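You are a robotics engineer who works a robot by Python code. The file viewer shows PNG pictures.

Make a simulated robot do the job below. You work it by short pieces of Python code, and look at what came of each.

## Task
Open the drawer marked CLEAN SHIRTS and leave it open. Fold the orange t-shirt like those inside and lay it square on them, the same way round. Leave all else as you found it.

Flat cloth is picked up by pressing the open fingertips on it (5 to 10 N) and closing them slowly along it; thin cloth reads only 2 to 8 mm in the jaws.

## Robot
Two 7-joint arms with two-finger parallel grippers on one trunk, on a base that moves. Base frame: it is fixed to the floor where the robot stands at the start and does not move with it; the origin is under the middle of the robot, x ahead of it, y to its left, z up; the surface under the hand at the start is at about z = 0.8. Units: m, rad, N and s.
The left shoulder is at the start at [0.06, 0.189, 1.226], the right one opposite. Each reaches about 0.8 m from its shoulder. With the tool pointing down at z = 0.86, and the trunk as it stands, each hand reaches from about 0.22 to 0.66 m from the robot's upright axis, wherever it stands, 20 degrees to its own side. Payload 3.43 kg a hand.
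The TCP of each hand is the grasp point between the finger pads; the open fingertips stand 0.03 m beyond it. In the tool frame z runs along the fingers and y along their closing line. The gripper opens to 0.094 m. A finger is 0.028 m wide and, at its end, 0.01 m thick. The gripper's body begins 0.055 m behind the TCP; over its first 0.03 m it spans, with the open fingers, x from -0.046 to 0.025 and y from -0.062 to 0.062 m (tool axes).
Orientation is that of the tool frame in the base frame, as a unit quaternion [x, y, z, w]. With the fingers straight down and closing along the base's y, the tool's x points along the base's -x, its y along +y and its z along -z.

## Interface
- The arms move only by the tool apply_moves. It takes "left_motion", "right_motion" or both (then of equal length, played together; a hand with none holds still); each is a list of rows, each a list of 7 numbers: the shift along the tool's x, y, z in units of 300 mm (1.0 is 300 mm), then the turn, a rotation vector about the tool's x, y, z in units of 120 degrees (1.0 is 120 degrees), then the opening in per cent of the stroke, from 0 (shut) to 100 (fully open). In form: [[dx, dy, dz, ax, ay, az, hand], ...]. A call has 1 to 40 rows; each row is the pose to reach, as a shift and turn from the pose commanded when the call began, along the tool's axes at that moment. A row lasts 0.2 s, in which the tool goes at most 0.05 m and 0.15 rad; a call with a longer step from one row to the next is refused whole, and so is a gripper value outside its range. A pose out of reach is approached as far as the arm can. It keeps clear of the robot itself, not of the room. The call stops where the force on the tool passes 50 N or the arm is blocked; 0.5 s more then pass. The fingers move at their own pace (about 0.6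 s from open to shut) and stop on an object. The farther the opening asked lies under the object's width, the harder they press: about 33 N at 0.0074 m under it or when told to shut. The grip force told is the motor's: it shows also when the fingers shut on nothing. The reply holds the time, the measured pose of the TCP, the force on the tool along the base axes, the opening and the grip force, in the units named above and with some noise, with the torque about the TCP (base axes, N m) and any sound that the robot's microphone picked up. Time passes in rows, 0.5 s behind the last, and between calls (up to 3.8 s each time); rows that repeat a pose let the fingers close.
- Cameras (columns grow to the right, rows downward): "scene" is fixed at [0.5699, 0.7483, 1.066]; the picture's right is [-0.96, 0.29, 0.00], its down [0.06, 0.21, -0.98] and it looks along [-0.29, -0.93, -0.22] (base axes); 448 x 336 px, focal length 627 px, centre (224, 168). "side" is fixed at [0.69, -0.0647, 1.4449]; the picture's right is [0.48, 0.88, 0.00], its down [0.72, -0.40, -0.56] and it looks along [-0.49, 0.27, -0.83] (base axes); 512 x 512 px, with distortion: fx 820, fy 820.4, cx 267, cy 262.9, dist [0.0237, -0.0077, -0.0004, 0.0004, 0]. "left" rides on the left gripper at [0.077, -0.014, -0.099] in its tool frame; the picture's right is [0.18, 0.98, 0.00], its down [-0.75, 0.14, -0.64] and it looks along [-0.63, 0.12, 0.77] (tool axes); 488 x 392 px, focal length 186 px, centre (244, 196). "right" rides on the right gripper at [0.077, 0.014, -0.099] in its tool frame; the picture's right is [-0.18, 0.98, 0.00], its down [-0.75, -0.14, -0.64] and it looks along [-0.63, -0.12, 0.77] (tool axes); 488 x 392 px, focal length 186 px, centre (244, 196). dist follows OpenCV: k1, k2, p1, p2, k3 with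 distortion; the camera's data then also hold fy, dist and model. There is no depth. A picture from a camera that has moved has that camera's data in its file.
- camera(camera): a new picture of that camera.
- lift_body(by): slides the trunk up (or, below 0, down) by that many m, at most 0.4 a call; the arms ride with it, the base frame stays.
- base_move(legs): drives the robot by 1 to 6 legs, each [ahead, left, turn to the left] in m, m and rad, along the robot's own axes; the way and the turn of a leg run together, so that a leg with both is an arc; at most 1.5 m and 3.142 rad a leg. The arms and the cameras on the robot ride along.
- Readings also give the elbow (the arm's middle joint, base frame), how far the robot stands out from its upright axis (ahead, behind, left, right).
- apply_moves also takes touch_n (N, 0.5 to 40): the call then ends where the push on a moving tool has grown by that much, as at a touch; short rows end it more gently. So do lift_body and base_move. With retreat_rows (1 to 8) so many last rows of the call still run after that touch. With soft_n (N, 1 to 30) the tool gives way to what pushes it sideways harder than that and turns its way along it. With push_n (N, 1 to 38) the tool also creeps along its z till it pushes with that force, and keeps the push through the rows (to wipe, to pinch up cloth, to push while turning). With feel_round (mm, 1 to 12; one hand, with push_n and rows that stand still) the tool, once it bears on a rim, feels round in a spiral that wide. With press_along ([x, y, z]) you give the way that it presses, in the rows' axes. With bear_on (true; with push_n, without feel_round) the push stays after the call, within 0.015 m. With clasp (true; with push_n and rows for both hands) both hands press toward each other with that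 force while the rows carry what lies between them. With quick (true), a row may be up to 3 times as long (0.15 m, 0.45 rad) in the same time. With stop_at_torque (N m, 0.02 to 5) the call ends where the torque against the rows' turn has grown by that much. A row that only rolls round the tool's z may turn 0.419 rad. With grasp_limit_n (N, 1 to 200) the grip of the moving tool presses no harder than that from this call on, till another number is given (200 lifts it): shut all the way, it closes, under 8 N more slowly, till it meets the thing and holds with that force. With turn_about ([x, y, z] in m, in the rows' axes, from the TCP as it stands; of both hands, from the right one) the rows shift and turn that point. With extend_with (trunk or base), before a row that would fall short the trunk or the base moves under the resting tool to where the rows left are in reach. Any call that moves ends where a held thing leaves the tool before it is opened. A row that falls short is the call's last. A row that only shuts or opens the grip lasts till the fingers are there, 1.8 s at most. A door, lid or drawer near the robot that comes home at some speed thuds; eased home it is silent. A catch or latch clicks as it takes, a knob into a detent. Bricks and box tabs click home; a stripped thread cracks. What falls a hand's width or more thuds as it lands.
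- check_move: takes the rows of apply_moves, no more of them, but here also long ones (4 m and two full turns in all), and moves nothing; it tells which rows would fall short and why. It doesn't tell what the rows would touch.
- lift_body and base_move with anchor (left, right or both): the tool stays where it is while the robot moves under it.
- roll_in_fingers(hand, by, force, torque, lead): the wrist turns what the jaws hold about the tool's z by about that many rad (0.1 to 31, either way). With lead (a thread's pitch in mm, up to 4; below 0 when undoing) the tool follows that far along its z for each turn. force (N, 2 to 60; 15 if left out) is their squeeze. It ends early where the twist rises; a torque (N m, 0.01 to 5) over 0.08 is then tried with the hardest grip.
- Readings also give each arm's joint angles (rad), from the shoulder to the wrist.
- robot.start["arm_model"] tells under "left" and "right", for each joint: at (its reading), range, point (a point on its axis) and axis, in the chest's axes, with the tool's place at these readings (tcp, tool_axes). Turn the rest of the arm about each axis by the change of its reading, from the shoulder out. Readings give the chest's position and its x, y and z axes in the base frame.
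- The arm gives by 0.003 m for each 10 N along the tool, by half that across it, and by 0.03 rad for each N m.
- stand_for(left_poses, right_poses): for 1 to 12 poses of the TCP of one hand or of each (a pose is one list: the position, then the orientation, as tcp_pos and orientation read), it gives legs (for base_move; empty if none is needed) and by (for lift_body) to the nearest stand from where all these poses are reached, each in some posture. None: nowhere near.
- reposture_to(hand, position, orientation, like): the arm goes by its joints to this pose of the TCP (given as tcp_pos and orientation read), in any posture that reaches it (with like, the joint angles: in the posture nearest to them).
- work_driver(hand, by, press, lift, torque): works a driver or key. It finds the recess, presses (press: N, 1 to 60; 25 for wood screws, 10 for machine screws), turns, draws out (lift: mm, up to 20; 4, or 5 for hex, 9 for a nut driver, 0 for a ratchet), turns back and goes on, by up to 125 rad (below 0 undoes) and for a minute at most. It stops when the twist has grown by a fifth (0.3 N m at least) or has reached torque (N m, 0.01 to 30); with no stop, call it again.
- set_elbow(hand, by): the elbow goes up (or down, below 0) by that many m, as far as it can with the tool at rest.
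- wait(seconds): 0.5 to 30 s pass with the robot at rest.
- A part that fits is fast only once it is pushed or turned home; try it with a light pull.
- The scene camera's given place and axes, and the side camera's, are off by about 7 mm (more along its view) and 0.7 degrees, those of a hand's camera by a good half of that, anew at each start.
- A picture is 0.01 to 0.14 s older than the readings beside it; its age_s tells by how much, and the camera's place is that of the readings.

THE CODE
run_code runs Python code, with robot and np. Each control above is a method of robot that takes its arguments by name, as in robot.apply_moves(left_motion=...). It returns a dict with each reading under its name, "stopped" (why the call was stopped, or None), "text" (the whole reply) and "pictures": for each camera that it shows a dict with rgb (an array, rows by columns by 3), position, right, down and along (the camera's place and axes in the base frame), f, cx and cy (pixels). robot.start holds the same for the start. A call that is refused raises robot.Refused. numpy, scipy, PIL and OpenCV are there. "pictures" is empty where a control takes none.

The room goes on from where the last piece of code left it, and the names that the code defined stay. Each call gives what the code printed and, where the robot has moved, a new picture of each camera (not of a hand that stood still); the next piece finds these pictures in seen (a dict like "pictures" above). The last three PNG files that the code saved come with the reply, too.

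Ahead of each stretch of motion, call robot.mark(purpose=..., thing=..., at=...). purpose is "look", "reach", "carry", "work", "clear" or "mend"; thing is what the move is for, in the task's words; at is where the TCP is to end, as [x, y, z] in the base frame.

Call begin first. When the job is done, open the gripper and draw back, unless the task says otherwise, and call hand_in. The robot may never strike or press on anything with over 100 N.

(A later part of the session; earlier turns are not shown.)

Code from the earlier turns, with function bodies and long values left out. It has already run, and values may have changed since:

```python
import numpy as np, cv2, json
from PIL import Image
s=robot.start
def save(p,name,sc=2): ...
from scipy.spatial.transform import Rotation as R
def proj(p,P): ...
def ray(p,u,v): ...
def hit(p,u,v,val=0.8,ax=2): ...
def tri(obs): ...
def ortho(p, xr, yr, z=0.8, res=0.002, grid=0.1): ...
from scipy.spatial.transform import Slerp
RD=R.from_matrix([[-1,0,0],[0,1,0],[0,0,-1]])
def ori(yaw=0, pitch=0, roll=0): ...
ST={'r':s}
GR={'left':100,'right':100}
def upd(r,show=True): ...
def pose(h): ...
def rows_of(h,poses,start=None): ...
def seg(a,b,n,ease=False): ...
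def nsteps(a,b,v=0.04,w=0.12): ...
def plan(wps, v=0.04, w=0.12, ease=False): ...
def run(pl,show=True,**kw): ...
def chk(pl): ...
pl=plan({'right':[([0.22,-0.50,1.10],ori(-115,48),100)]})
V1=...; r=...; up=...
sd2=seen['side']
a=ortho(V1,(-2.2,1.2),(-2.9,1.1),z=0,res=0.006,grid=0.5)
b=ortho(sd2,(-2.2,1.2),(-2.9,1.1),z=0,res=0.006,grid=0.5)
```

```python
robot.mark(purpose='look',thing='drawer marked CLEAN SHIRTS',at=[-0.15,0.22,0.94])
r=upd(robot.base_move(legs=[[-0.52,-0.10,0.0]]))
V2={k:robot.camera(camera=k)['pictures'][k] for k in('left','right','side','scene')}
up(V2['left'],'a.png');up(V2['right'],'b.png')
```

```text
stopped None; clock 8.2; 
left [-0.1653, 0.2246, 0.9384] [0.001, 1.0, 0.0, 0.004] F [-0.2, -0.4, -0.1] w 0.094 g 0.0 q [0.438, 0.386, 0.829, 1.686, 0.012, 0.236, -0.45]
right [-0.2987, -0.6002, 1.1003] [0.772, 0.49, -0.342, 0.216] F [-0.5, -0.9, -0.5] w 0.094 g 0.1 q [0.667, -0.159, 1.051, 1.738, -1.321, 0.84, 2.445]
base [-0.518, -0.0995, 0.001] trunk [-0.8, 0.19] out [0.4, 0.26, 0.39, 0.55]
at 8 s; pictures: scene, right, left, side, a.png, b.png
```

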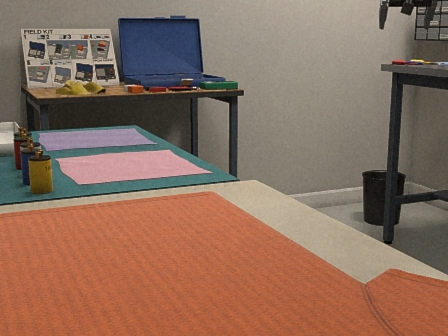

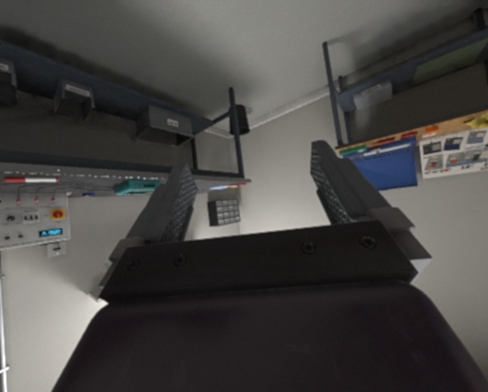

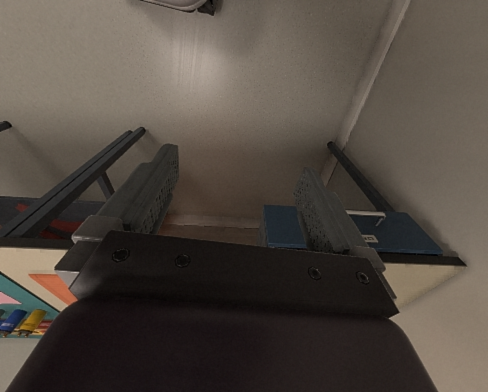

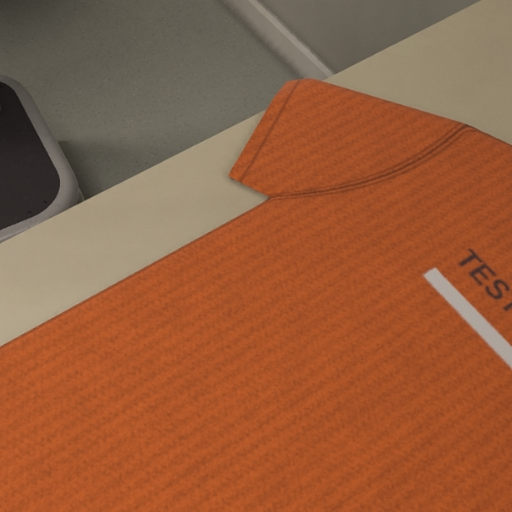

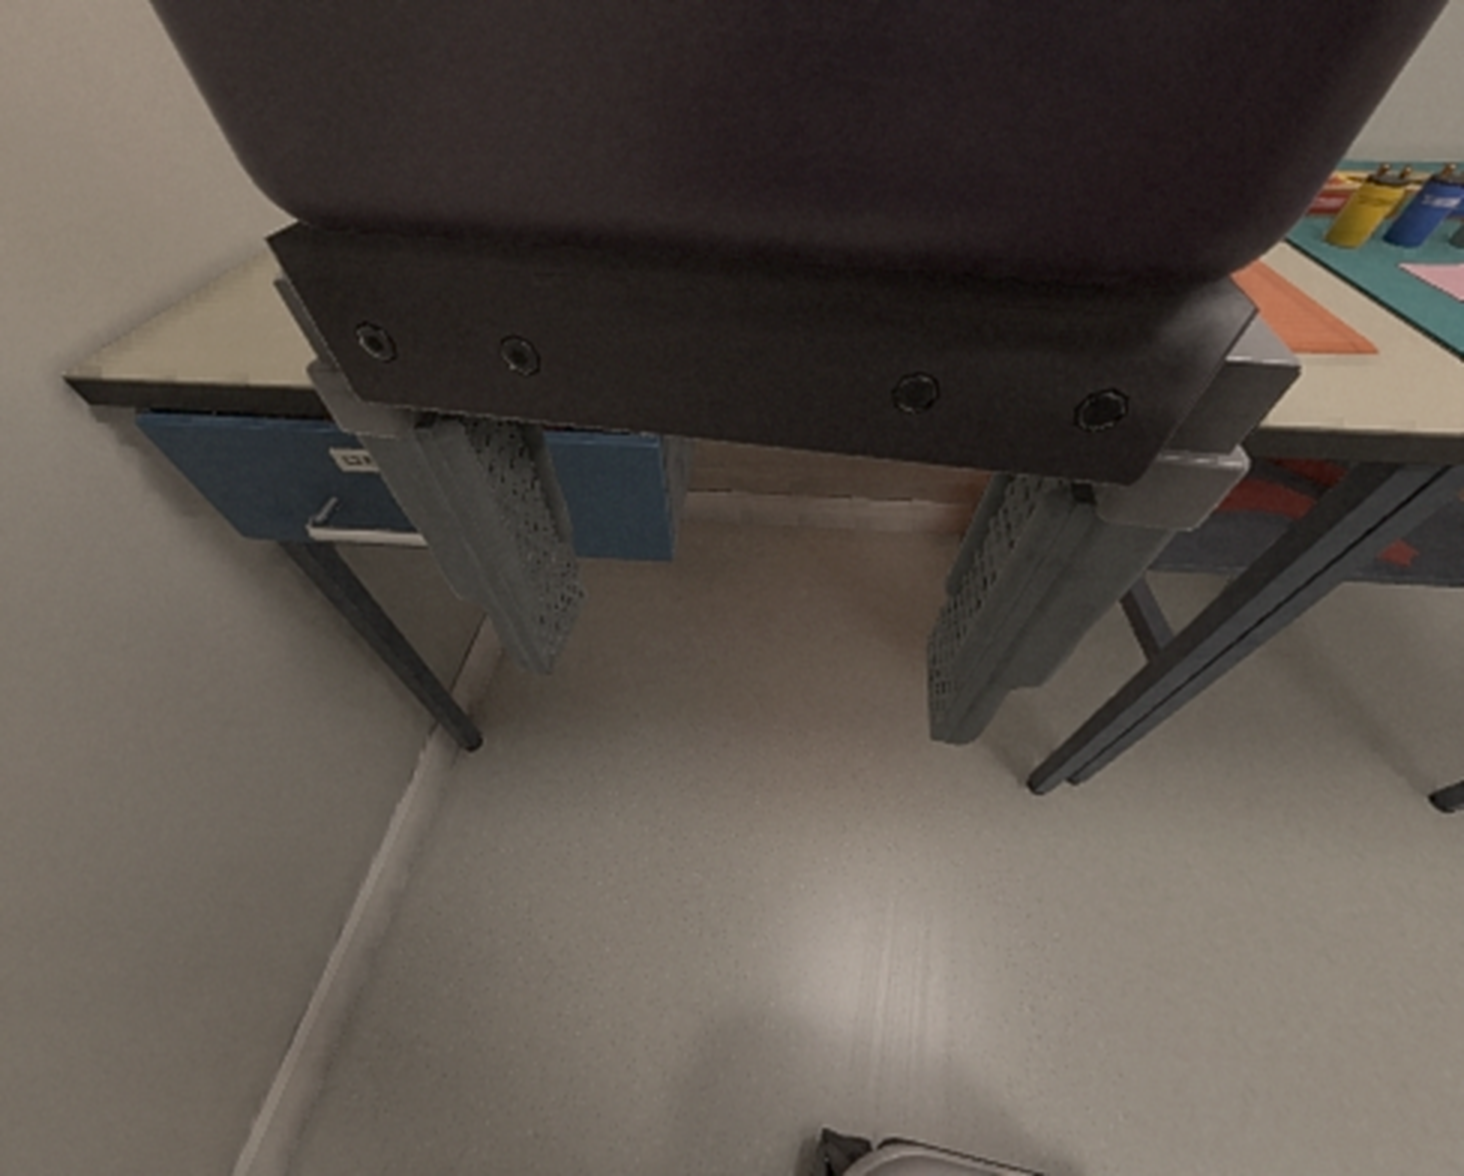

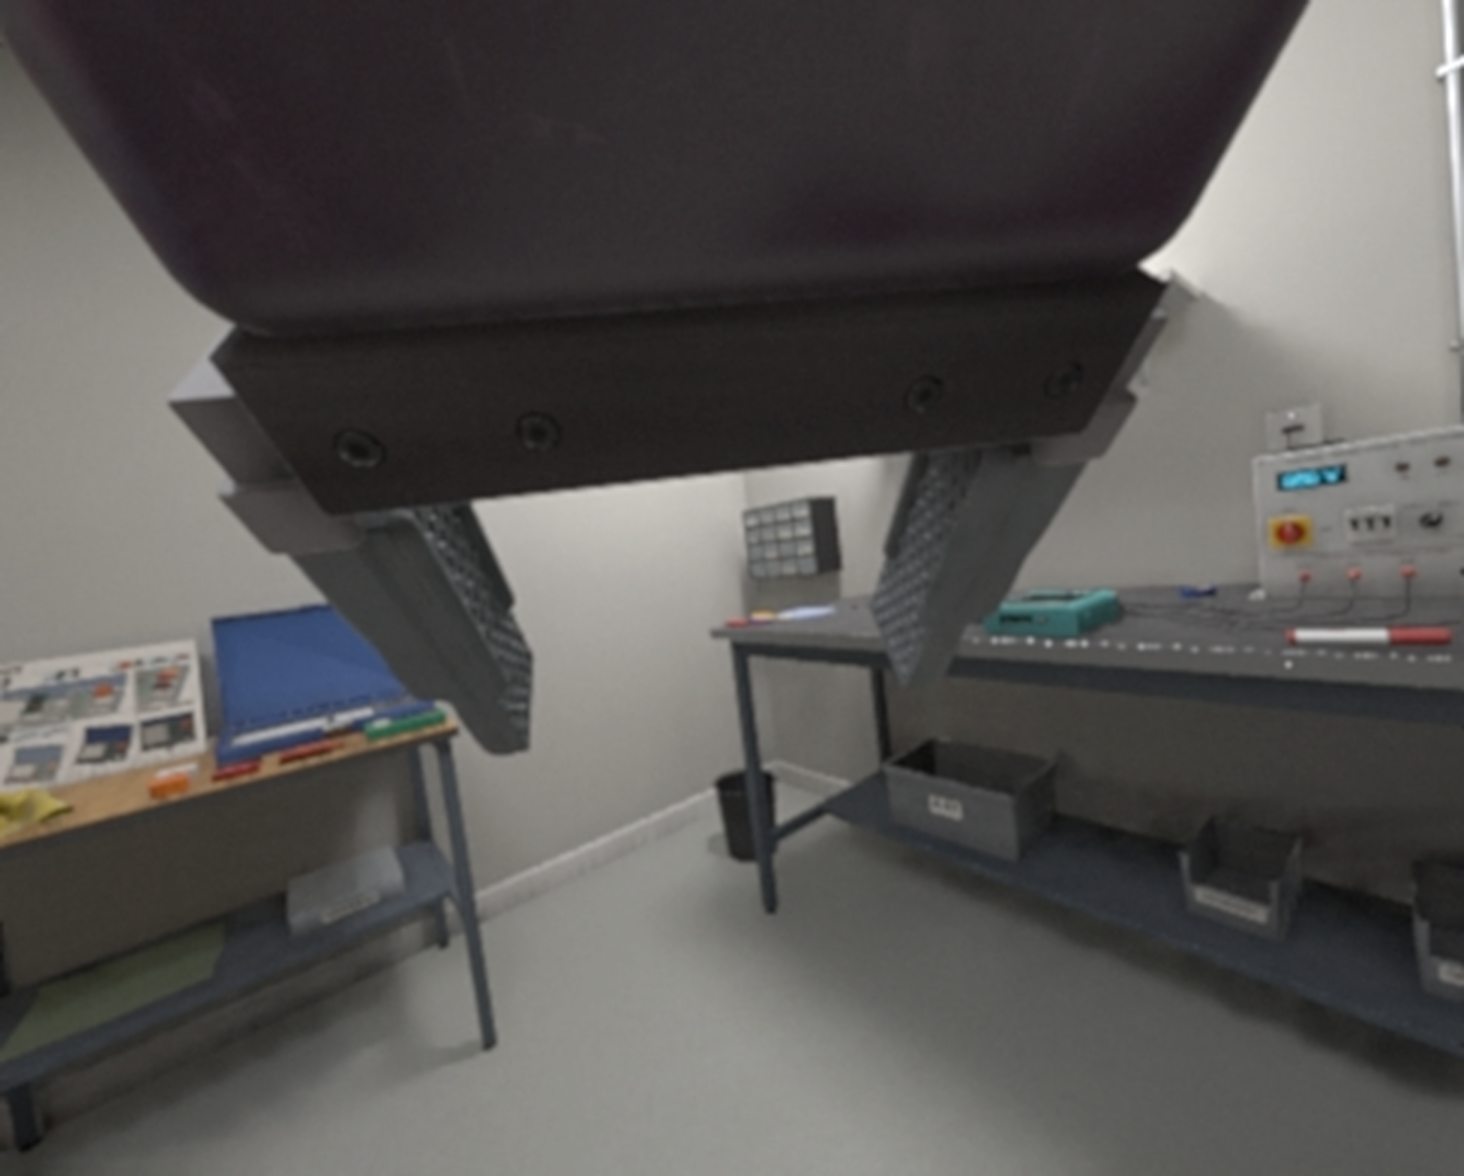

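```python
L2=V2['left']
def un(u,v,sc=3): return ((488*sc-u)/sc-0.5,(392*sc-v)/sc-0.5)
for q in[(65,377),(300,387),(1260,428),(1460,435)]: print(hit(L2,*un(*q)))
sd=V2['side']
print([hit(sd,*q) for q in [(0,243),(160,163),(255,117),(480,1)]])
print([hit(V2['scene'],*q) for q in [(254,180),(447,279)]])
TH=np.radians(5.7); EX=np.array([np.cos(TH),np.sin(TH),0]);EY=np.array([-np.sin(TH),np.cos(TH),0]);EZ=np.array([0,0,1.])
def T(a,b,z=0): return a*EX+b*EY+z*EZ
def Ti(p): p=np.asarray(p); return np.array([p@EX,p@EY,p[2]])
def hitx(p,u,v,a):
    d=ray(p,u,v); t=(a-p['position']@EX)/(d@EX); return Ti(p['position']+t*d)
for q in[(65,377),(1460,435)]: print('edge',Ti(hit(L2,*un(*q))))
for a in (0.155,0.175,0.195):
    print(a,[hitx(L2,*un(*q),a) for q in[(137,415),(660,437),(672,560),(243,537),(333,500),(332,450),(340,472)]])
print('handle',[hitx(L2,*un(312,533),a) for a in(0.11,0.125,0.14)])
print('legs',Ti(hit(L2,*un(473,748),0)),Ti(hit(L2,*un(1037,792),0)),'baseboard',Ti(hit(L2,*un(285,1170),0)),Ti(hit(L2,*un(450,770),0)),Ti(hit(L2,*un(800,527),0)))
print('base front',Ti(hit(L2,*un(900,1142),0.25)))
im=Image.fromarray(L2['rgb']).rotate(180).crop((20,110,240,210)).resize((1540,700),Image.LANCZOS); im.save('a.png')
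```

```text
[0.075 0.822 0.8  ]
[0.097 0.624 0.8  ]
[ 0.178 -0.109  0.8  ]
[ 0.195 -0.248  0.8  ]
[array([ 0.161, -0.067,  0.8  ]), array([0.142, 0.111, 0.8  ]), array([0.132, 0.228, 0.8  ]), array([0.095, 0.558, 0.8  ])]
[array([ 0.196, -0.28 ,  0.8  ]), array([0.15, 0.21, 0.8 ])]
edge [0.156 0.811 0.8  ]
edge [ 0.169 -0.266  0.8  ]
0.155 [array([0.155, 0.775, 0.768]), array([0.155, 0.322, 0.773]), array([0.155, 0.324, 0.628]), array([0.155, 0.782, 0.621]), array([0.155, 0.648, 0.682]), array([0.155, 0.615, 0.742]), array([0.155, 0.621, 0.717])]
0.175 [array([0.175, 0.803, 0.753]), array([0.175, 0.327, 0.759]), array([0.175, 0.329, 0.606]), array([0.175, 0.811, 0.599]), array([0.175, 0.67 , 0.663]), array([0.175, 0.636, 0.726]), array([0.175, 0.642, 0.7  ])]
0.195 [array([0.195, 0.832, 0.739]), array([0.195, 0.331, 0.745]), array([0.195, 0.333, 0.584]), array([0.195, 0.84 , 0.577]), array([0.195, 0.692, 0.644]), array([0.195, 0.656, 0.71 ]), array([0.195, 0.663, 0.683])]
handle [array([0.11 , 0.642, 0.682]), array([0.125, 0.661, 0.666]), array([0.14 , 0.679, 0.65 ])]
legs [0.2   0.774 0.   ] [ 0.206 -0.304  0.   ] baseboard [-0.377  0.796  0.   ] [0.154 0.8   0.   ] [0.882 0.139 0.   ]
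base front [-0.269  0.058  0.25 ]
at 8 s; pictures: a.png
```

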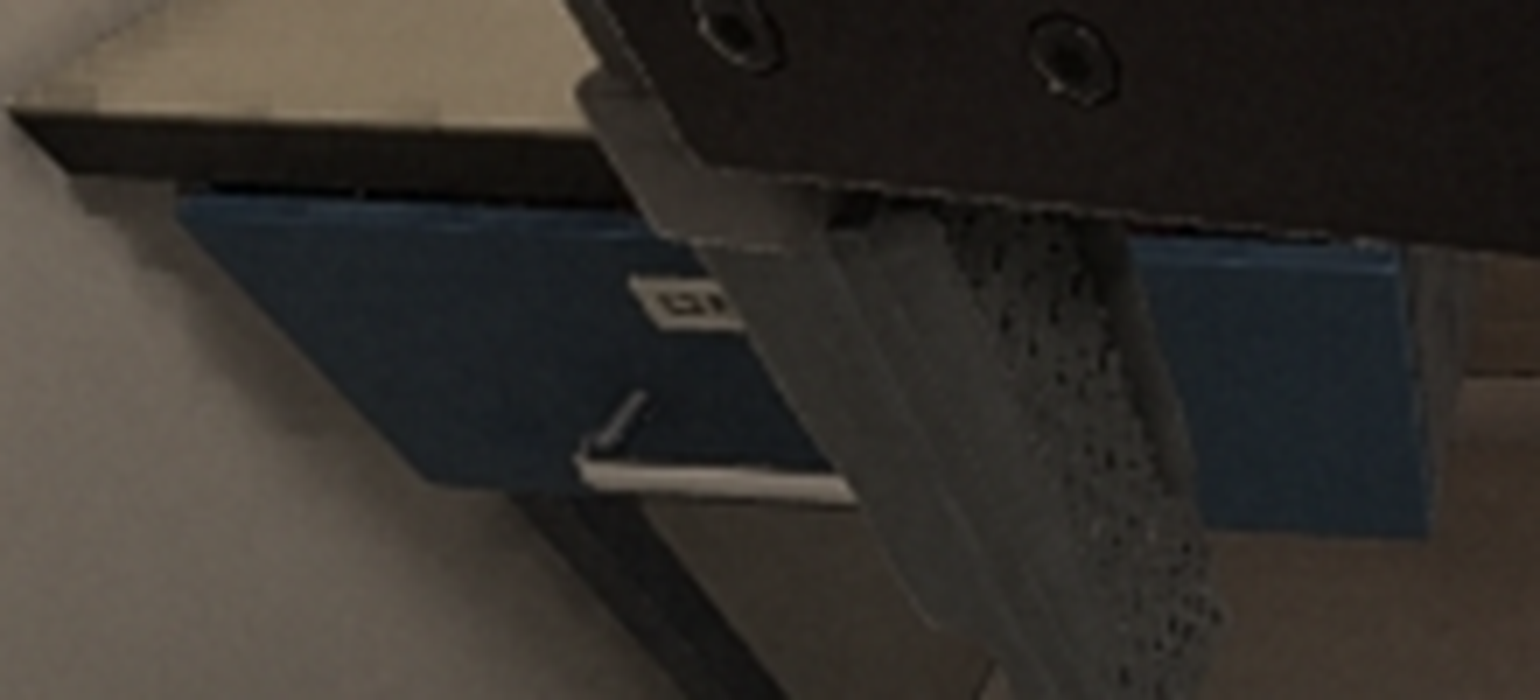

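```python
from scipy.optimize import least_squares
AM=s['arm_model']
def fk(h,q,full=False):
    m=AM[h]; Rm=np.eye(3); t=np.zeros(3); pts=[]
    for i in range(7):
        ax=np.array(m['axis'][i]); ax=ax/np.linalg.norm(ax); pt=np.array(m['point'][i])
        pts.append(Rm@pt+t)
        Ri=R.from_rotvec(ax*(q[i]-m['at'][i])).as_matrix(); ti=pt-Ri@pt
        t=Rm@ti+t; Rm=Rm@Ri
    p=Rm@np.array(m['tcp'])+t; Ro=Rm@np.array(m['tool_axes']).T
    return (p,Ro,np.array(pts)) if full else (p,Ro)
def chest():
    r=ST['r']; return np.array(r['chest position']),np.array(r['chest axes']).T
def stand(a,b,dz=0,hd=0):
    return T(a,b,1.2256+dz),R.from_euler('z',TH+np.radians(hd)).as_matrix()
def ik(h,p,r,q0,ch=None,reg=0.01):
    c,Rc=ch or chest(); pl=Rc.T@(np.asarray(p)-c); Rl=Rc.T@r.as_matrix(); rg=np.array(AM[h]['range']); q0=np.clip(np.array(q0,float),rg[:,0]+0.021,rg[:,1]-0.021)
    def f(q):
        pp,RR=fk(h,q); return np.r_[(pp-pl)*3,R.from_matrix(RR@Rl.T).as_rotvec(),reg*(q-q0)]
    o=least_squares(f,q0,bounds=(rg[:,0]+0.02,rg[:,1]-0.02),max_nfev=60); e=f(o.x)
    return o.x,np.linalg.norm(e[:3])/3,np.linalg.norm(e[3:6])
c,Rc=chest()
for h in('left','right'):
    p,Ro=fk(h,ST['r'][h+'_joint angles']); print(c+Rc@p,ST['r'][h+'_tcp_pos'])
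print('base now',Ti([*ST['r']['robot x, y, heading'][:2],0]))
print('base corner',[hit(V2['side'],60,175,z) for z in(0.2,0.3,0.4)])
TD=np.degrees(TH)
def otab(yaw=0,pitch=0,roll=0,spin=0): return ori(TD+yaw,pitch,roll)*R.from_euler('z',spin,degrees=True)
for spin in(90,-90):
  for (a,b,dz) in[(-0.5,0.12,-0.25),(-0.52,0.2,-0.2),(-0.55,0.2,-0.3),(-0.5,0.2,-0.15)]:
    ch=stand(a,b,dz); q=ST['r']['left_joint angles']; o=[]
    for aa in(-0.1,0.0,0.11,0,-0.1,-0.2,-0.3,-0.36):
        q,e1,e2=ik('left',T(aa,0.548,0.682),otab(0,72,0,spin),q,ch); o.append(round(e1+e2*0.3,3))
        if aa==0.11: q1=q
    print(spin,a,b,dz,o,q1,q)
print(otab(0,72,0,90).as_matrix())
```

```text
[-0.166  0.223  0.94 ] [-0.1653, 0.2246, 0.9384]
[-0.3   -0.602  1.101] [-0.2987, -0.6002, 1.1003]
base now [-0.525 -0.048  0.   ]
base corner [array([-0.434,  0.088,  0.2  ]), array([-0.344,  0.076,  0.3  ]), array([-0.254,  0.064,  0.4  ])]
90 -0.5 0.12 -0.25 [np.float64(0.0), np.float64(0.0), np.float64(0.0), np.float64(0.0), np.float64(0.0), np.float64(0.0), np.float64(0.0), np.float64(0.0)] [ 0.593  1.074  0.782  0.841 -0.743 -0.904 -1.259] [ 2.013  0.728  1.124  1.355 -1.993 -1.228 -1.632]
90 -0.52 0.2 -0.2 [np.float64(0.0), np.float64(0.0), np.float64(0.0), np.float64(0.0), np.float64(0.0), np.float64(0.0), np.float64(0.0), np.float64(0.0)] [ 0.402  1.202  0.827  0.728 -0.492 -0.907 -1.382] [ 2.1    0.852  1.306  1.283 -1.991 -1.117 -1.858]
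90 -0.55 0.2 -0.3 [np.float64(0.0), np.float64(0.0), np.float64(0.0), np.float64(0.0), np.float64(0.0), np.float64(0.0), np.float64(0.0), np.float64(0.0)] [ 0.375  0.893  0.86   0.874 -0.514 -0.788 -1.312] [ 1.948  0.364  1.363  1.673 -1.857 -1.17  -1.831]
90 -0.5 0.2 -0.15 [np.float64(0.0), np.float64(0.0), np.float64(0.0), np.float64(0.0), np.float64(0.0), np.float64(0.0), np.float64(0.0), np.float64(0.0)] [ 0.422  1.388  0.762  0.662 -0.496 -0.959 -1.407] [ 2.189  1.113  1.187  1.121 -2.091 -1.104 -1.825]
-90 -0.5 0.12 -0.25 [np.float64(0.069), np.float64(0.004), np.float64(0.0), np.float64(0.004), np.float64(0.069), np.float64(0.104), np.float64(0.115), np.float64(0.082)] [ 0.593  0.995  1.238  0.253  2.257  0.757 -1.05 ] [ 2.097  1.407 -0.215  2.374  1.272  0.94  -2.019]
-90 -0.52 0.2 -0.2 [np.float64(0.091), np.float64(0.01), np.float64(0.0), np.float64(0.01), np.float64(0.091), np.float64(0.133), np.float64(0.07), np.float64(0.022)] [ 0.402  1.159  1.207  0.197  2.557  0.741 -1.247] [ 2.167  1.697 -0.214  2.319  1.302  0.94  -2.248]
-90 -0.55 0.2 -0.3 [np.float64(0.05), np.float64(0.0), np.float64(0.0), np.float64(0.0), np.float64(0.05), np.float64(0.097), np.float64(0.115), np.float64(0.045)] [ 0.375  0.821  1.116  0.587  2.57   0.7   -1.234] [ 2.126  1.29   0.026  2.546  1.383  0.94  -2.328]
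-90 -0.5 0.2 -0.15 [np.float64(0.102), np.float64(0.013), np.float64(0.0), np.float64(0.013), np.float64(0.102), np.float64(0.137), np.float64(0.056), np.float64(0.015)] [ 0.422  1.38   1.151  0.055  2.545  0.766 -1.253] [ 2.222  1.824 -0.214  2.112  1.194  0.94  -2.141]
[[-0.099  0.307  0.946]
 [ 0.995  0.031  0.094]
 [ 0.     0.951 -0.309]]
at 8 s; pictures: none, as the robot has not moved
```

```python
def leg_to(a,b,hd=0,frm=None):
    x,y,h=frm if frm is not None else ST['r']['robot x, y, heading']; g=T(a,b); d=g[:2]-[x,y]; dh=TH+np.radians(hd)-h
    # leg is an arc: body-frame way run together with the turn
    dl=np.array([[np.cos(h),np.sin(h)],[-np.sin(h),np.cos(h)]])@d
    if abs(dh)>1e-4:
        V=np.array([[np.sin(dh),-(1-np.cos(dh))],[1-np.cos(dh),np.sin(dh)]])/dh; dl=np.linalg.solve(V,dl)
    return [float(dl[0]),float(dl[1]),float(dh)]
robot.mark(purpose='reach',thing='drawer marked CLEAN SHIRTS',at=list(T(0.11,0.548,0.682)))
lg=leg_to(-0.50,0.14);print(lg)
r=upd(robot.base_move(legs=[lg]))
L3=robot.camera(camera='left')['pictures']['left']; up(L3,'a.png')
r=upd(robot.lift_body(by=-0.2))
print(Ti([*ST['r']['robot x, y, heading'][:2],0]),Ti(pose('left')[0]),Ti(pose('right')[0]))
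pl=plan({'left':[(T(0.0,0.548,0.718),otab(0,72,0,90),65)],'right':[(T(-0.15,-0.06,0.86),otab(0,0),100)]});chk(pl)
```

```text
[0.016064803797131575, 0.18865563649826417, 0.09848376736367678]
stopped None; clock 10.3; 
left [-0.1912, 0.4433, 0.938] [-0.048, 0.999, 0.0, 0.003] F [0.4, 0.0, 0.1] w 0.094 g 0.0 q [0.438, 0.386, 0.829, 1.684, 0.012, 0.236, -0.45]
right [-0.244, -0.391, 1.1] [0.747, 0.527, -0.332, 0.233] F [-0.1, -1.2, -0.4] w 0.094 g 0.1 q [0.667, -0.159, 1.051, 1.738, -1.321, 0.84, 2.445]
base [-0.5112, 0.0885, 0.097] trunk [-0.8, 0.19] out [0.4, 0.26, 0.39, 0.55]
stopped None; clock 13.2; 
left [-0.1911, 0.4431, 0.7384] [-0.048, 0.999, 0.0, 0.003] F [0.3, 0.0, 0.1] w 0.094 g 0.1 q [0.438, 0.386, 0.84, 1.674, 0.012, 0.236, -0.449]
right [-0.244, -0.3908, 0.9013] [0.747, 0.527, -0.332, 0.233] F [0.0, -0.8, -0.9] w 0.094 g 0.1 q [0.665, -0.162, 1.063, 1.731, -1.319, 0.84, 2.443]
base [-0.5113, 0.0884, 0.097] trunk [-0.6, 0.39] out [0.4, 0.26, 0.39, 0.55]
[-0.5    0.139  0.   ] [-0.146  0.46   0.738] [-0.282 -0.365  0.901]
18 rows: left hand would fall short: row 8, 9, 10, 11, 12, 13, 14, 15, 16, 17, 18 (row 8: joint 3, 5 at its end (1 is at the shoulder); short by 0.005 m and 0.07 rad; another posture of the arm reaches the last pose; with extend_with the robot looks for a place from which the rows are in reach)
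at 13 s; pictures: scene, right, left, side, a.png
```

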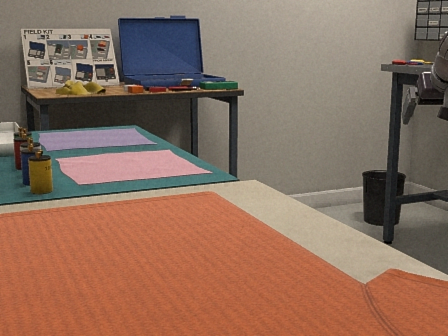

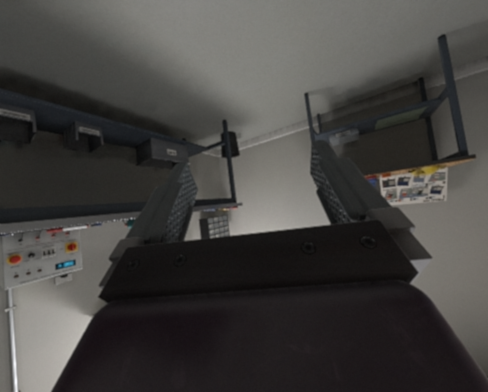

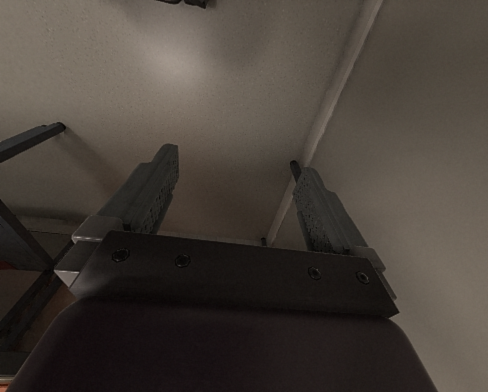

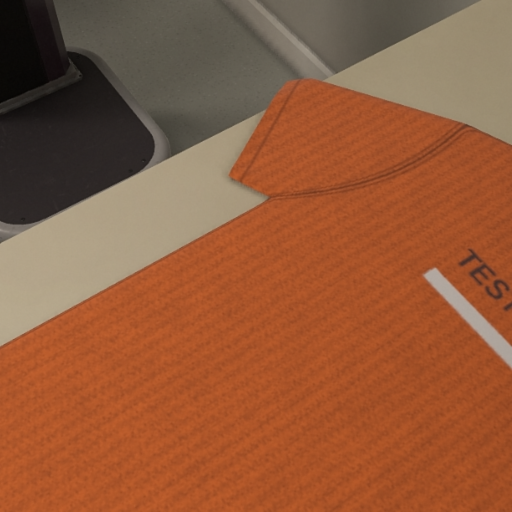

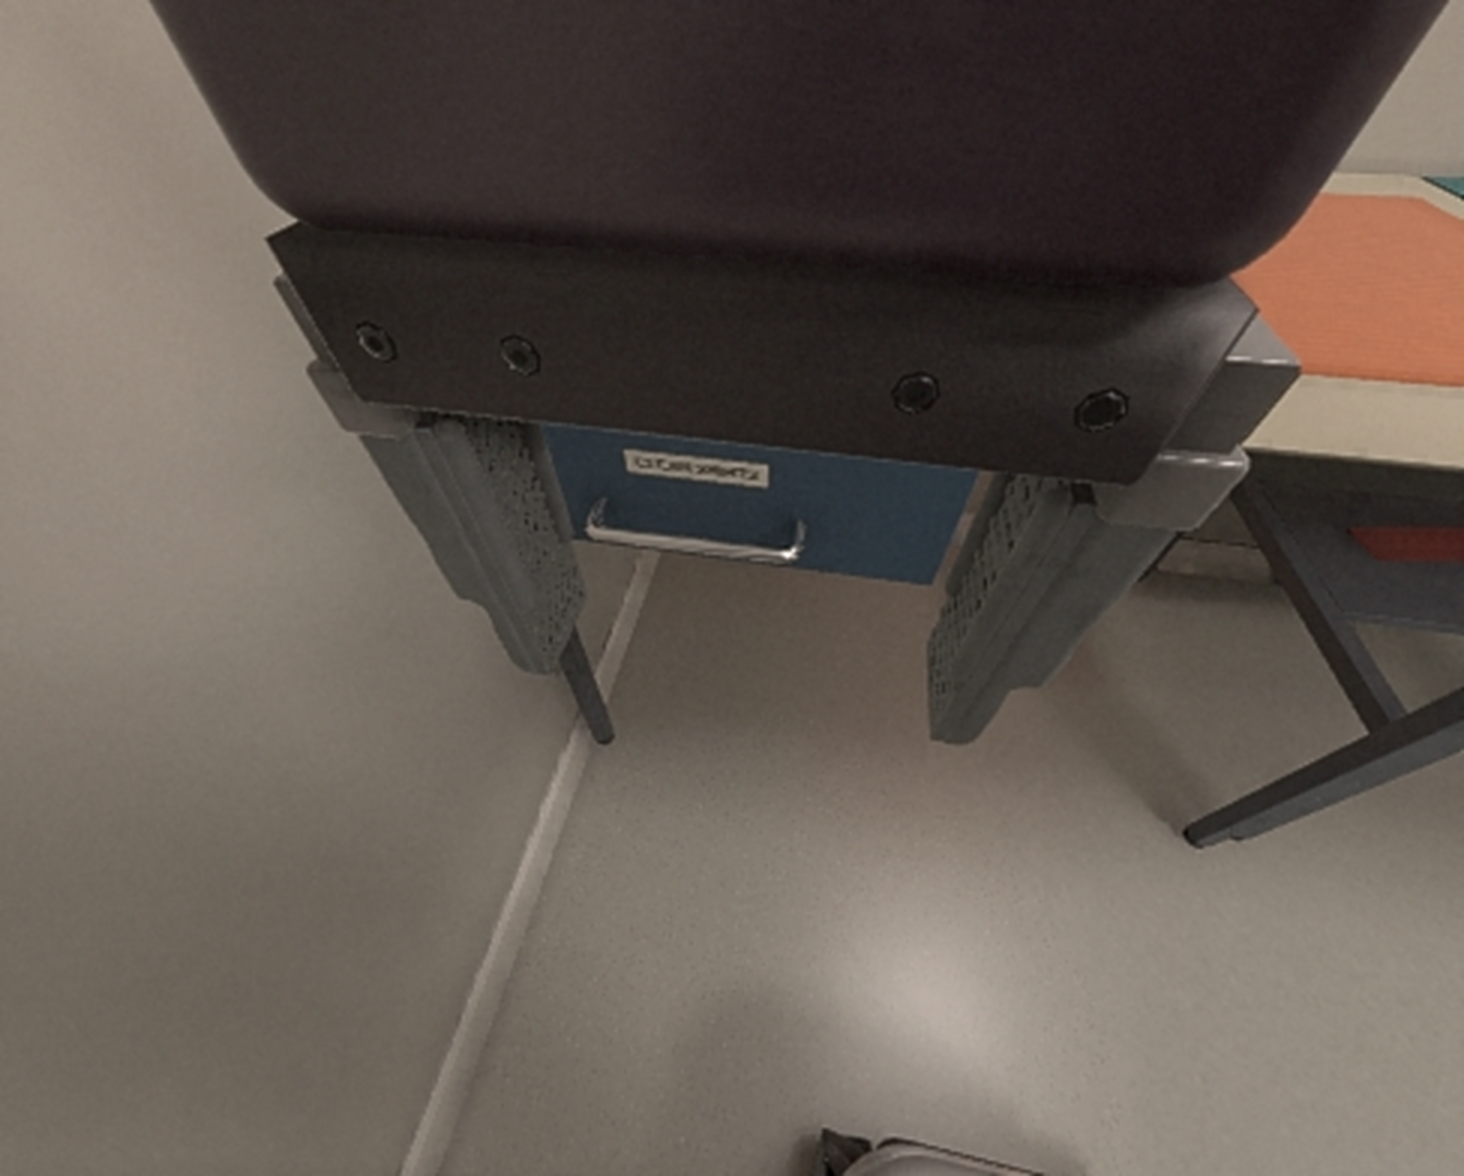

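```python
for nm,a,b in[('bar left',(312,533),(590,532)),('foot left',(333,500),(603,502)),('front br',(672,560),(935,584)),('label tl',(332,450),(625,450))]:
    X,e=tri([(L2,*un(*a)),(L3,*un(*b))]); print(nm,Ti(X),e)
print([hitx(L3,*un(*q),0.11) for q in[(590,532),(795,556)]])
def jpath(h,q0,q1,n,g0,g1,ch=None):
    c,Rc=ch or chest(); o=[]
    for i in range(1,n+1):
        t=i/n; p,Ro=fk(h,np.array(q0)*(1-t)+np.array(q1)*t); o.append((c+Rc@p,R.from_matrix(Rc@Ro),g0*(1-t)+g1*t))
    return o
def jplan(h,p,r,g,n=None,seed=None):
    q0=np.array(ST['r'][h+'_joint angles']); q1,e1,e2=ik(h,p,r,q0 if seed is None else seed); print(h,'ik',q1,round(e1,4),round(e2,4))
    if n is None:
        for n in range(2,41):
            o=[(*pose(h),0)]+jpath(h,q0,q1,n,0,0)
            if all(nsteps(o[i],o[i+1],0.044,0.135)==1 for i in range(n)): break
    o=jpath(h,q0,q1,n,GR[h],g); o[-1]=(np.array(p),r,g); return o
pL=jplan('left',T(0.0,0.548,0.718),otab(0,72,0,90),65,seed=[0.7,0.9,0.9,1.2,-0.8,-0.9,-1.3])
pR=jplan('right',T(-0.15,-0.06,0.86),otab(0,0),100,seed=s['right_joint angles'])
print(len(pL),len(pR)); n=max(len(pL),len(pR))
pL=jplan('left',T(0.0,0.548,0.718),otab(0,72,0,90),65,n,seed=[0.7,0.9,0.9,1.2,-0.8,-0.9,-1.3])
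pR=jplan('right',T(-0.15,-0.06,0.86),otab(0,0),100,n,seed=s['right_joint angles'])
print(np.array([np.r_[Ti(a[0]),Ti(b[0])] for a,b in zip(pL,pR)]))
pl={'left':pL,'right':pR};chk(pl)
```

```text
bar left [0.102 0.631 0.692] [array([-0. ,  0.2]), array([ 0. , -0.2])]
foot left [0.14  0.632 0.696] [array([-0. , -0.3]), array([-0. ,  0.3])]
front br [0.14  0.32  0.645] [array([-0. ,  0.1]), array([ 0. , -0.1])]
label tl [0.145 0.604 0.751] [array([0. , 0.4]), array([ 0. , -0.4])]
[array([0.11 , 0.636, 0.684]), array([0.11 , 0.451, 0.688])]
left ik [ 0.747  0.912  0.972  1.145 -0.772 -1.175 -1.488] 0.0 0.0
right ik [ 0.018  0.196  0.399  2.13  -0.003  0.418 -0.019] 0.0 0.0002
15 18
left ik [ 0.747  0.912  0.972  1.145 -0.772 -1.175 -1.488] 0.0 0.0
right ik [ 0.018  0.196  0.399  2.13  -0.003  0.418 -0.019] 0.0 0.0002
[[-0.135  0.473  0.732 -0.274 -0.351  0.895]
 [-0.122  0.486  0.725 -0.265 -0.335  0.89 ]
 [-0.109  0.498  0.719 -0.256 -0.319  0.885]
 [-0.097  0.509  0.714 -0.246 -0.303  0.88 ]
 [-0.085  0.519  0.71  -0.238 -0.286  0.876]
 [-0.073  0.528  0.706 -0.229 -0.269  0.873]
 [-0.062  0.536  0.703 -0.22  -0.252  0.87 ]
 [-0.052  0.543  0.702 -0.212 -0.234  0.867]
 [-0.042  0.548  0.7   -0.204 -0.217  0.865]
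 [-0.033  0.552  0.7   -0.197 -0.199  0.863]
 [-0.025  0.555  0.7   -0.189 -0.181  0.861]
 [-0.018  0.557  0.701 -0.183 -0.163  0.86 ]
 [-0.012  0.558  0.702 -0.176 -0.146  0.859]
 [-0.007  0.557  0.705 -0.17  -0.128  0.859]
 [-0.003  0.556  0.707 -0.164 -0.111  0.859]
 [-0.001  0.554  0.71  -0.159 -0.093  0.859]
 [ 0.     0.551  0.714 -0.154 -0.077  0.859]
 [-0.     0.548  0.718 -0.15  -0.06   0.86 ]]
18 rows: every row is in reach
at 13 s; pictures: scene, side
```

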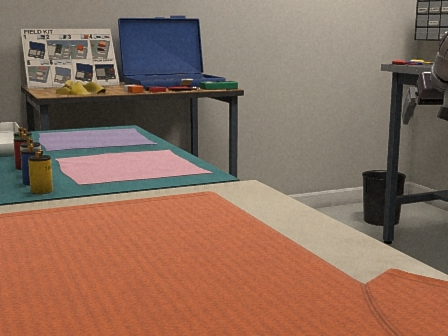

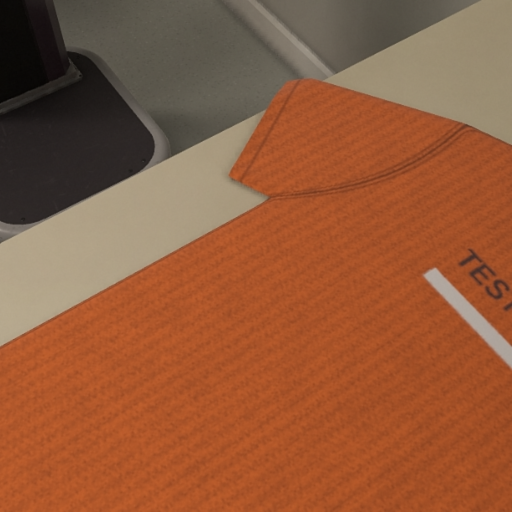

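```python
robot.mark(purpose='reach',thing='handle of the drawer marked CLEAN SHIRTS',at=list(T(0.10,0.543,0.692)))
r=run(pl)
L4=robot.camera(camera='left')['pictures']['left']
im=Image.fromarray((255*(L4['rgb']/255.)**0.8).astype(np.uint8)).resize((488*3,392*3),Image.LANCZOS); im.save('a.png')
```

```text
stopped None; clock 18.2; 
left [-0.0556, 0.5459, 0.7185] [0.542, 0.601, 0.434, 0.396] F [0.0, 1.1, 0.4] w 0.061 g 0.1 q [0.75, 0.846, 1.098, 1.051, -0.787, -1.152, -1.457]
right [-0.1432, -0.0741, 0.8599] [-0.049, 0.999, 0.002, -0.001] F [0.0, -0.4, -0.3] w 0.094 g 0.0 q [0.028, 0.12, 0.513, 2.065, 0.009, 0.442, -0.037]
base [-0.5113, 0.0884, 0.097] trunk [-0.6, 0.39] out [0.54, 0.26, 0.52, 0.26]
  > left joints allow a turn about the tool's z of: [1.571, -4.538]
  > right joints allow a turn about the tool's z of: [2.967, -2.967]
at 18 s; pictures: scene, right, left, side, a.png
```

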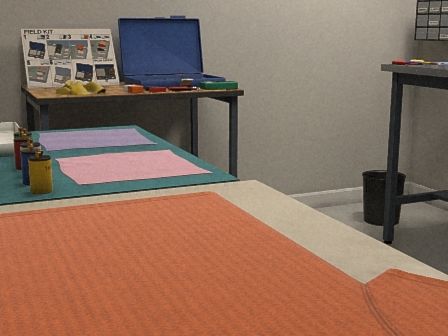

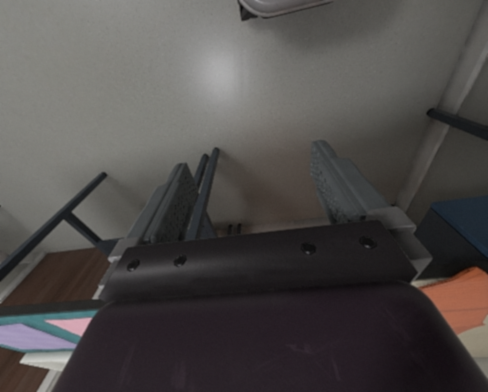

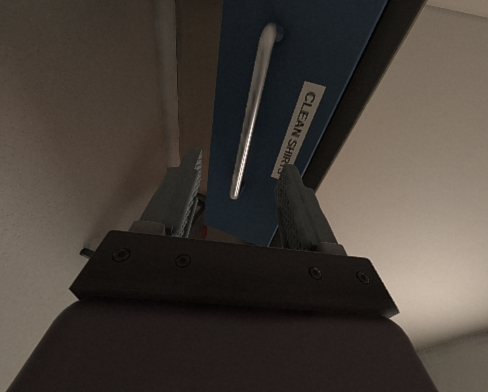

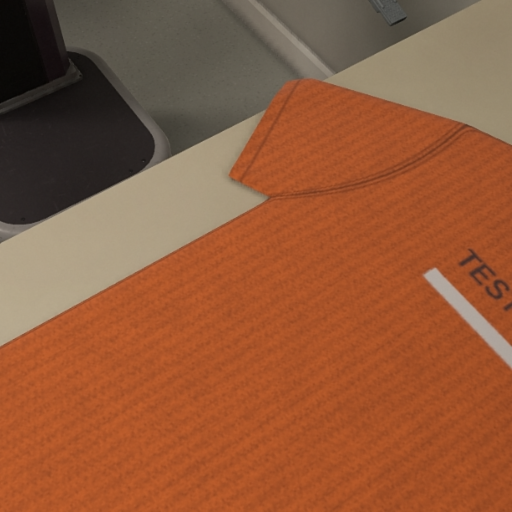

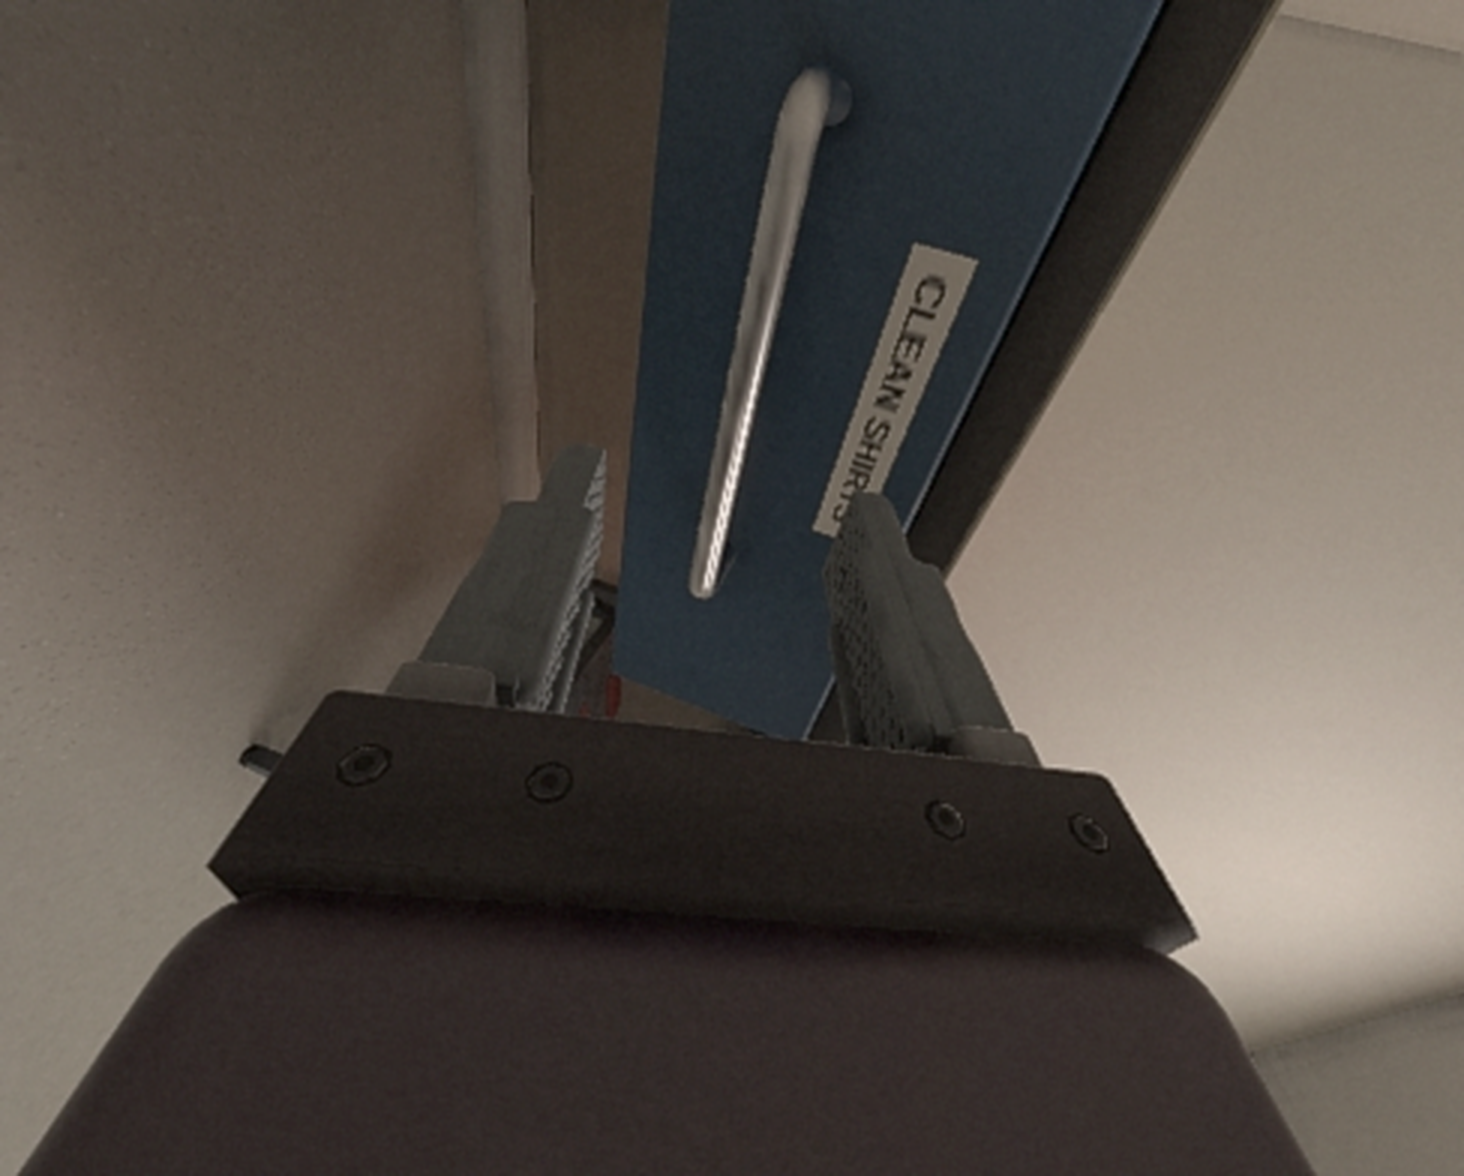

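```python
def s3(u,v): return (u/3-0.5,v/3-0.5)
for nm,a,b in[('label tl',(625,450),(978,260)),('label bl',(628,472),(914,243)),('label br',(767,487),(813,530)),('front br',(935,584),(613,672)),('bar l',(592,532),(806,95)),('bar r',(793,555),(703,588))]:
    X,e=tri([(L3,*un(*a)),(L4,*s3(*b))]); print(nm,Ti(X),e)
X,e=tri([(L3,*un(690,546)),(L4,*s3(738,390))]);print(Ti(X),e)
```

```text
label tl [0.145 0.605 0.752] [array([0.2, 0.1]), array([-0.5,  0.4])]
label bl [0.145 0.605 0.729] [array([0.1, 0. ]), array([-0.2,  0.1])]
label br [0.144 0.481 0.729] [array([-0.5, -0.7]), array([ 1.2, -0.8])]
front br [0.15  0.314 0.628] [array([-0.4, -1.5]), array([ 1.8, -1.1])]
bar l [0.109 0.634 0.686] [array([0.4, 0.2]), array([-1.1,  1.4])]
bar r [0.108 0.451 0.688] [array([-0.4, -0.9]), array([ 1.3, -0.9])]
[0.113 0.545 0.682] [array([0.4, 0.5]), array([-1.2,  1. ])]
at 18 s; pictures: none, as the robot has not moved
```

```python
oh=otab(0,72,0,90)
pl=plan({'left':[(T(0.07,0.543,0.698),oh,45),(T(0.099,0.543,0.690),oh,42)]},v=0.025)
pl['left']+=[(T(0.099,0.543,0.690),oh,0)]*3
r=run(pl); print(Ti(pose('left')[0]))
```

```text
stopped None; clock 20.5; 
left [0.045, 0.5499, 0.6926] [0.541, 0.599, 0.439, 0.394] F [-0.6, 0.9, 5.0] w 0.0165 g 33.0 q [0.567, 1.154, 0.857, 0.763, -0.663, -0.96, -1.342]
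right [-0.1433, -0.0744, 0.8598] [-0.049, 0.999, 0.002, -0.001] F [0.1, -0.2, -0.1] w 0.094 g 0.1 q [0.026, 0.122, 0.513, 2.065, 0.009, 0.442, -0.037]
base [-0.5113, 0.0884, 0.097] trunk [-0.6, 0.39] out [0.63, 0.26, 0.51, 0.26]
  > left joints allow a turn about the tool's z of: [1.745, -4.363]
[0.099 0.543 0.693]
at 21 s; pictures: scene, left, side
```

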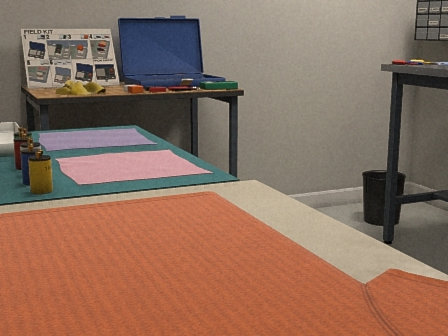

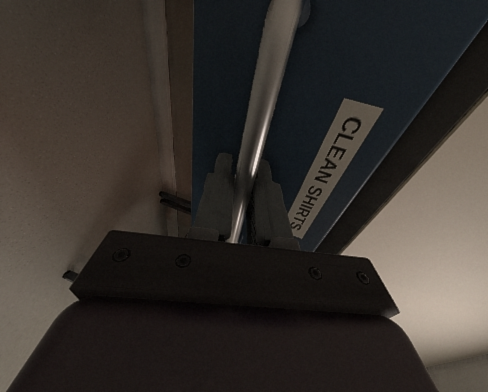

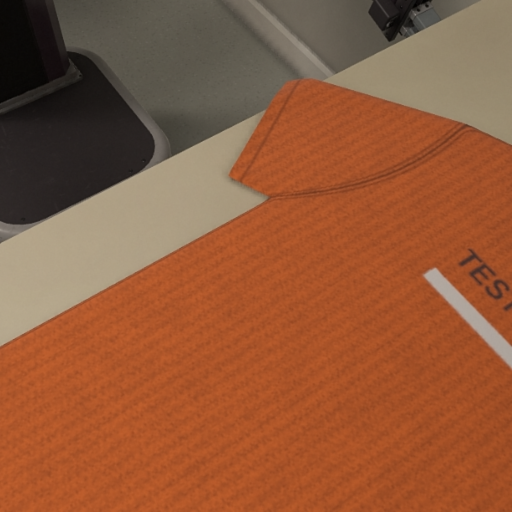

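```python
p0=Ti(pose('left')[0])
pts=np.r_[0.004,0.011,0.021,np.arange(0.035,0.27,0.016),0.272,0.28]
pl={'left':[(T(p0[0]-d,p0[1],p0[2]+0.002),pose('left')[1],0) for d in pts]}
c=chk(pl)
robot.mark(purpose='work',thing='drawer marked CLEAN SHIRTS',at=list(pl['left'][-1][0]))
if 'short' not in c['text']:
    r=run(pl,soft_n=6); print(Ti(pose('left')[0]))
```

```text
20 rows: every row is in reach
stopped None; clock 25.0; 
left [-0.2295, 0.522, 0.6897] [0.542, 0.595, 0.442, 0.396] F [11.8, 0.2, -5.7] w 0.0165 g 32.8 q [1.288, 0.829, 1.3, 1.171, -1.239, -1.323, -1.735]
right [-0.1426, -0.0739, 0.8596] [-0.049, 0.999, 0.002, -0.001] F [0.3, -0.3, -0.2] w 0.094 g 0.0 q [0.028, 0.12, 0.513, 2.066, 0.009, 0.442, -0.038]
base [-0.5113, 0.0885, 0.097] trunk [-0.6, 0.39] out [0.4, 0.26, 0.51, 0.26]
  > left joints allow a turn about the tool's z of: [1.396, -4.887]
[-0.177  0.542  0.69 ]
at 25 s; pictures: scene, left, side
```

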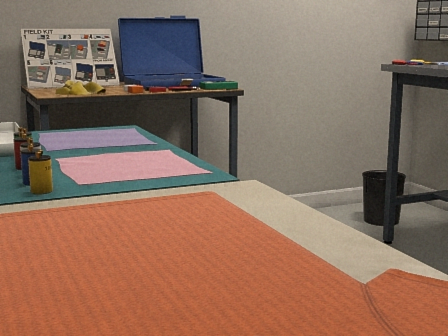

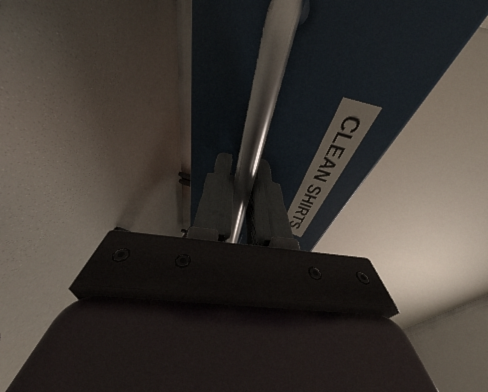

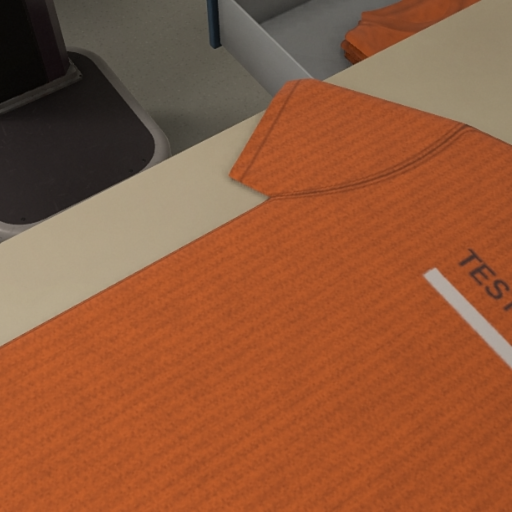

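```python
p0=Ti(pose('left')[0])
pl={'left':[(T(p0[0]-0.003-d,p0[1],p0[2]+0.002),pose('left')[1],0) for d in np.arange(0.01,0.231,0.01)]}
c=chk(pl)
robot.mark(purpose='work',thing='drawer marked CLEAN SHIRTS',at=list(pl['left'][-1][0]))
if 'short' not in c['text']:
    r=run(pl,soft_n=6,touch_n=10); print(Ti(pose('left')[0]))
```

```text
23 rows: every row is in reach
stopped stopped in row 8 (left hand): the force on the tool changed by as much as was asked; the commanded pose now lies on the row's line, as far along as the tool got; clock 28.8; 
left [-0.3078, 0.5136, 0.6893] [0.531, 0.589, 0.455, 0.405] F [-6.5, -0.5, 0.0] w 0.0165 g 32.6 q [1.644, 0.867, 1.304, 1.166, -1.578, -1.304, -1.78]
right [-0.1446, -0.0741, 0.8602] [-0.05, 0.999, 0.002, 0.0] F [0.1, 0.0, -0.2] w 0.094 g 0.0 q [0.026, 0.122, 0.513, 2.065, 0.009, 0.443, -0.037]
base [-0.5116, 0.0884, 0.097] trunk [-0.602, 0.388] out [0.4, 0.26, 0.51, 0.26]
  > left joints allow a turn about the tool's z of: [1.396, -5.061]
  > stopped in row 8 (left hand): the force on the tool changed by as much as was asked; the commanded pose now lies on the row's line, as far along as the tool got
[-0.255  0.542  0.689]
at 29 s; pictures: scene, left, side
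```

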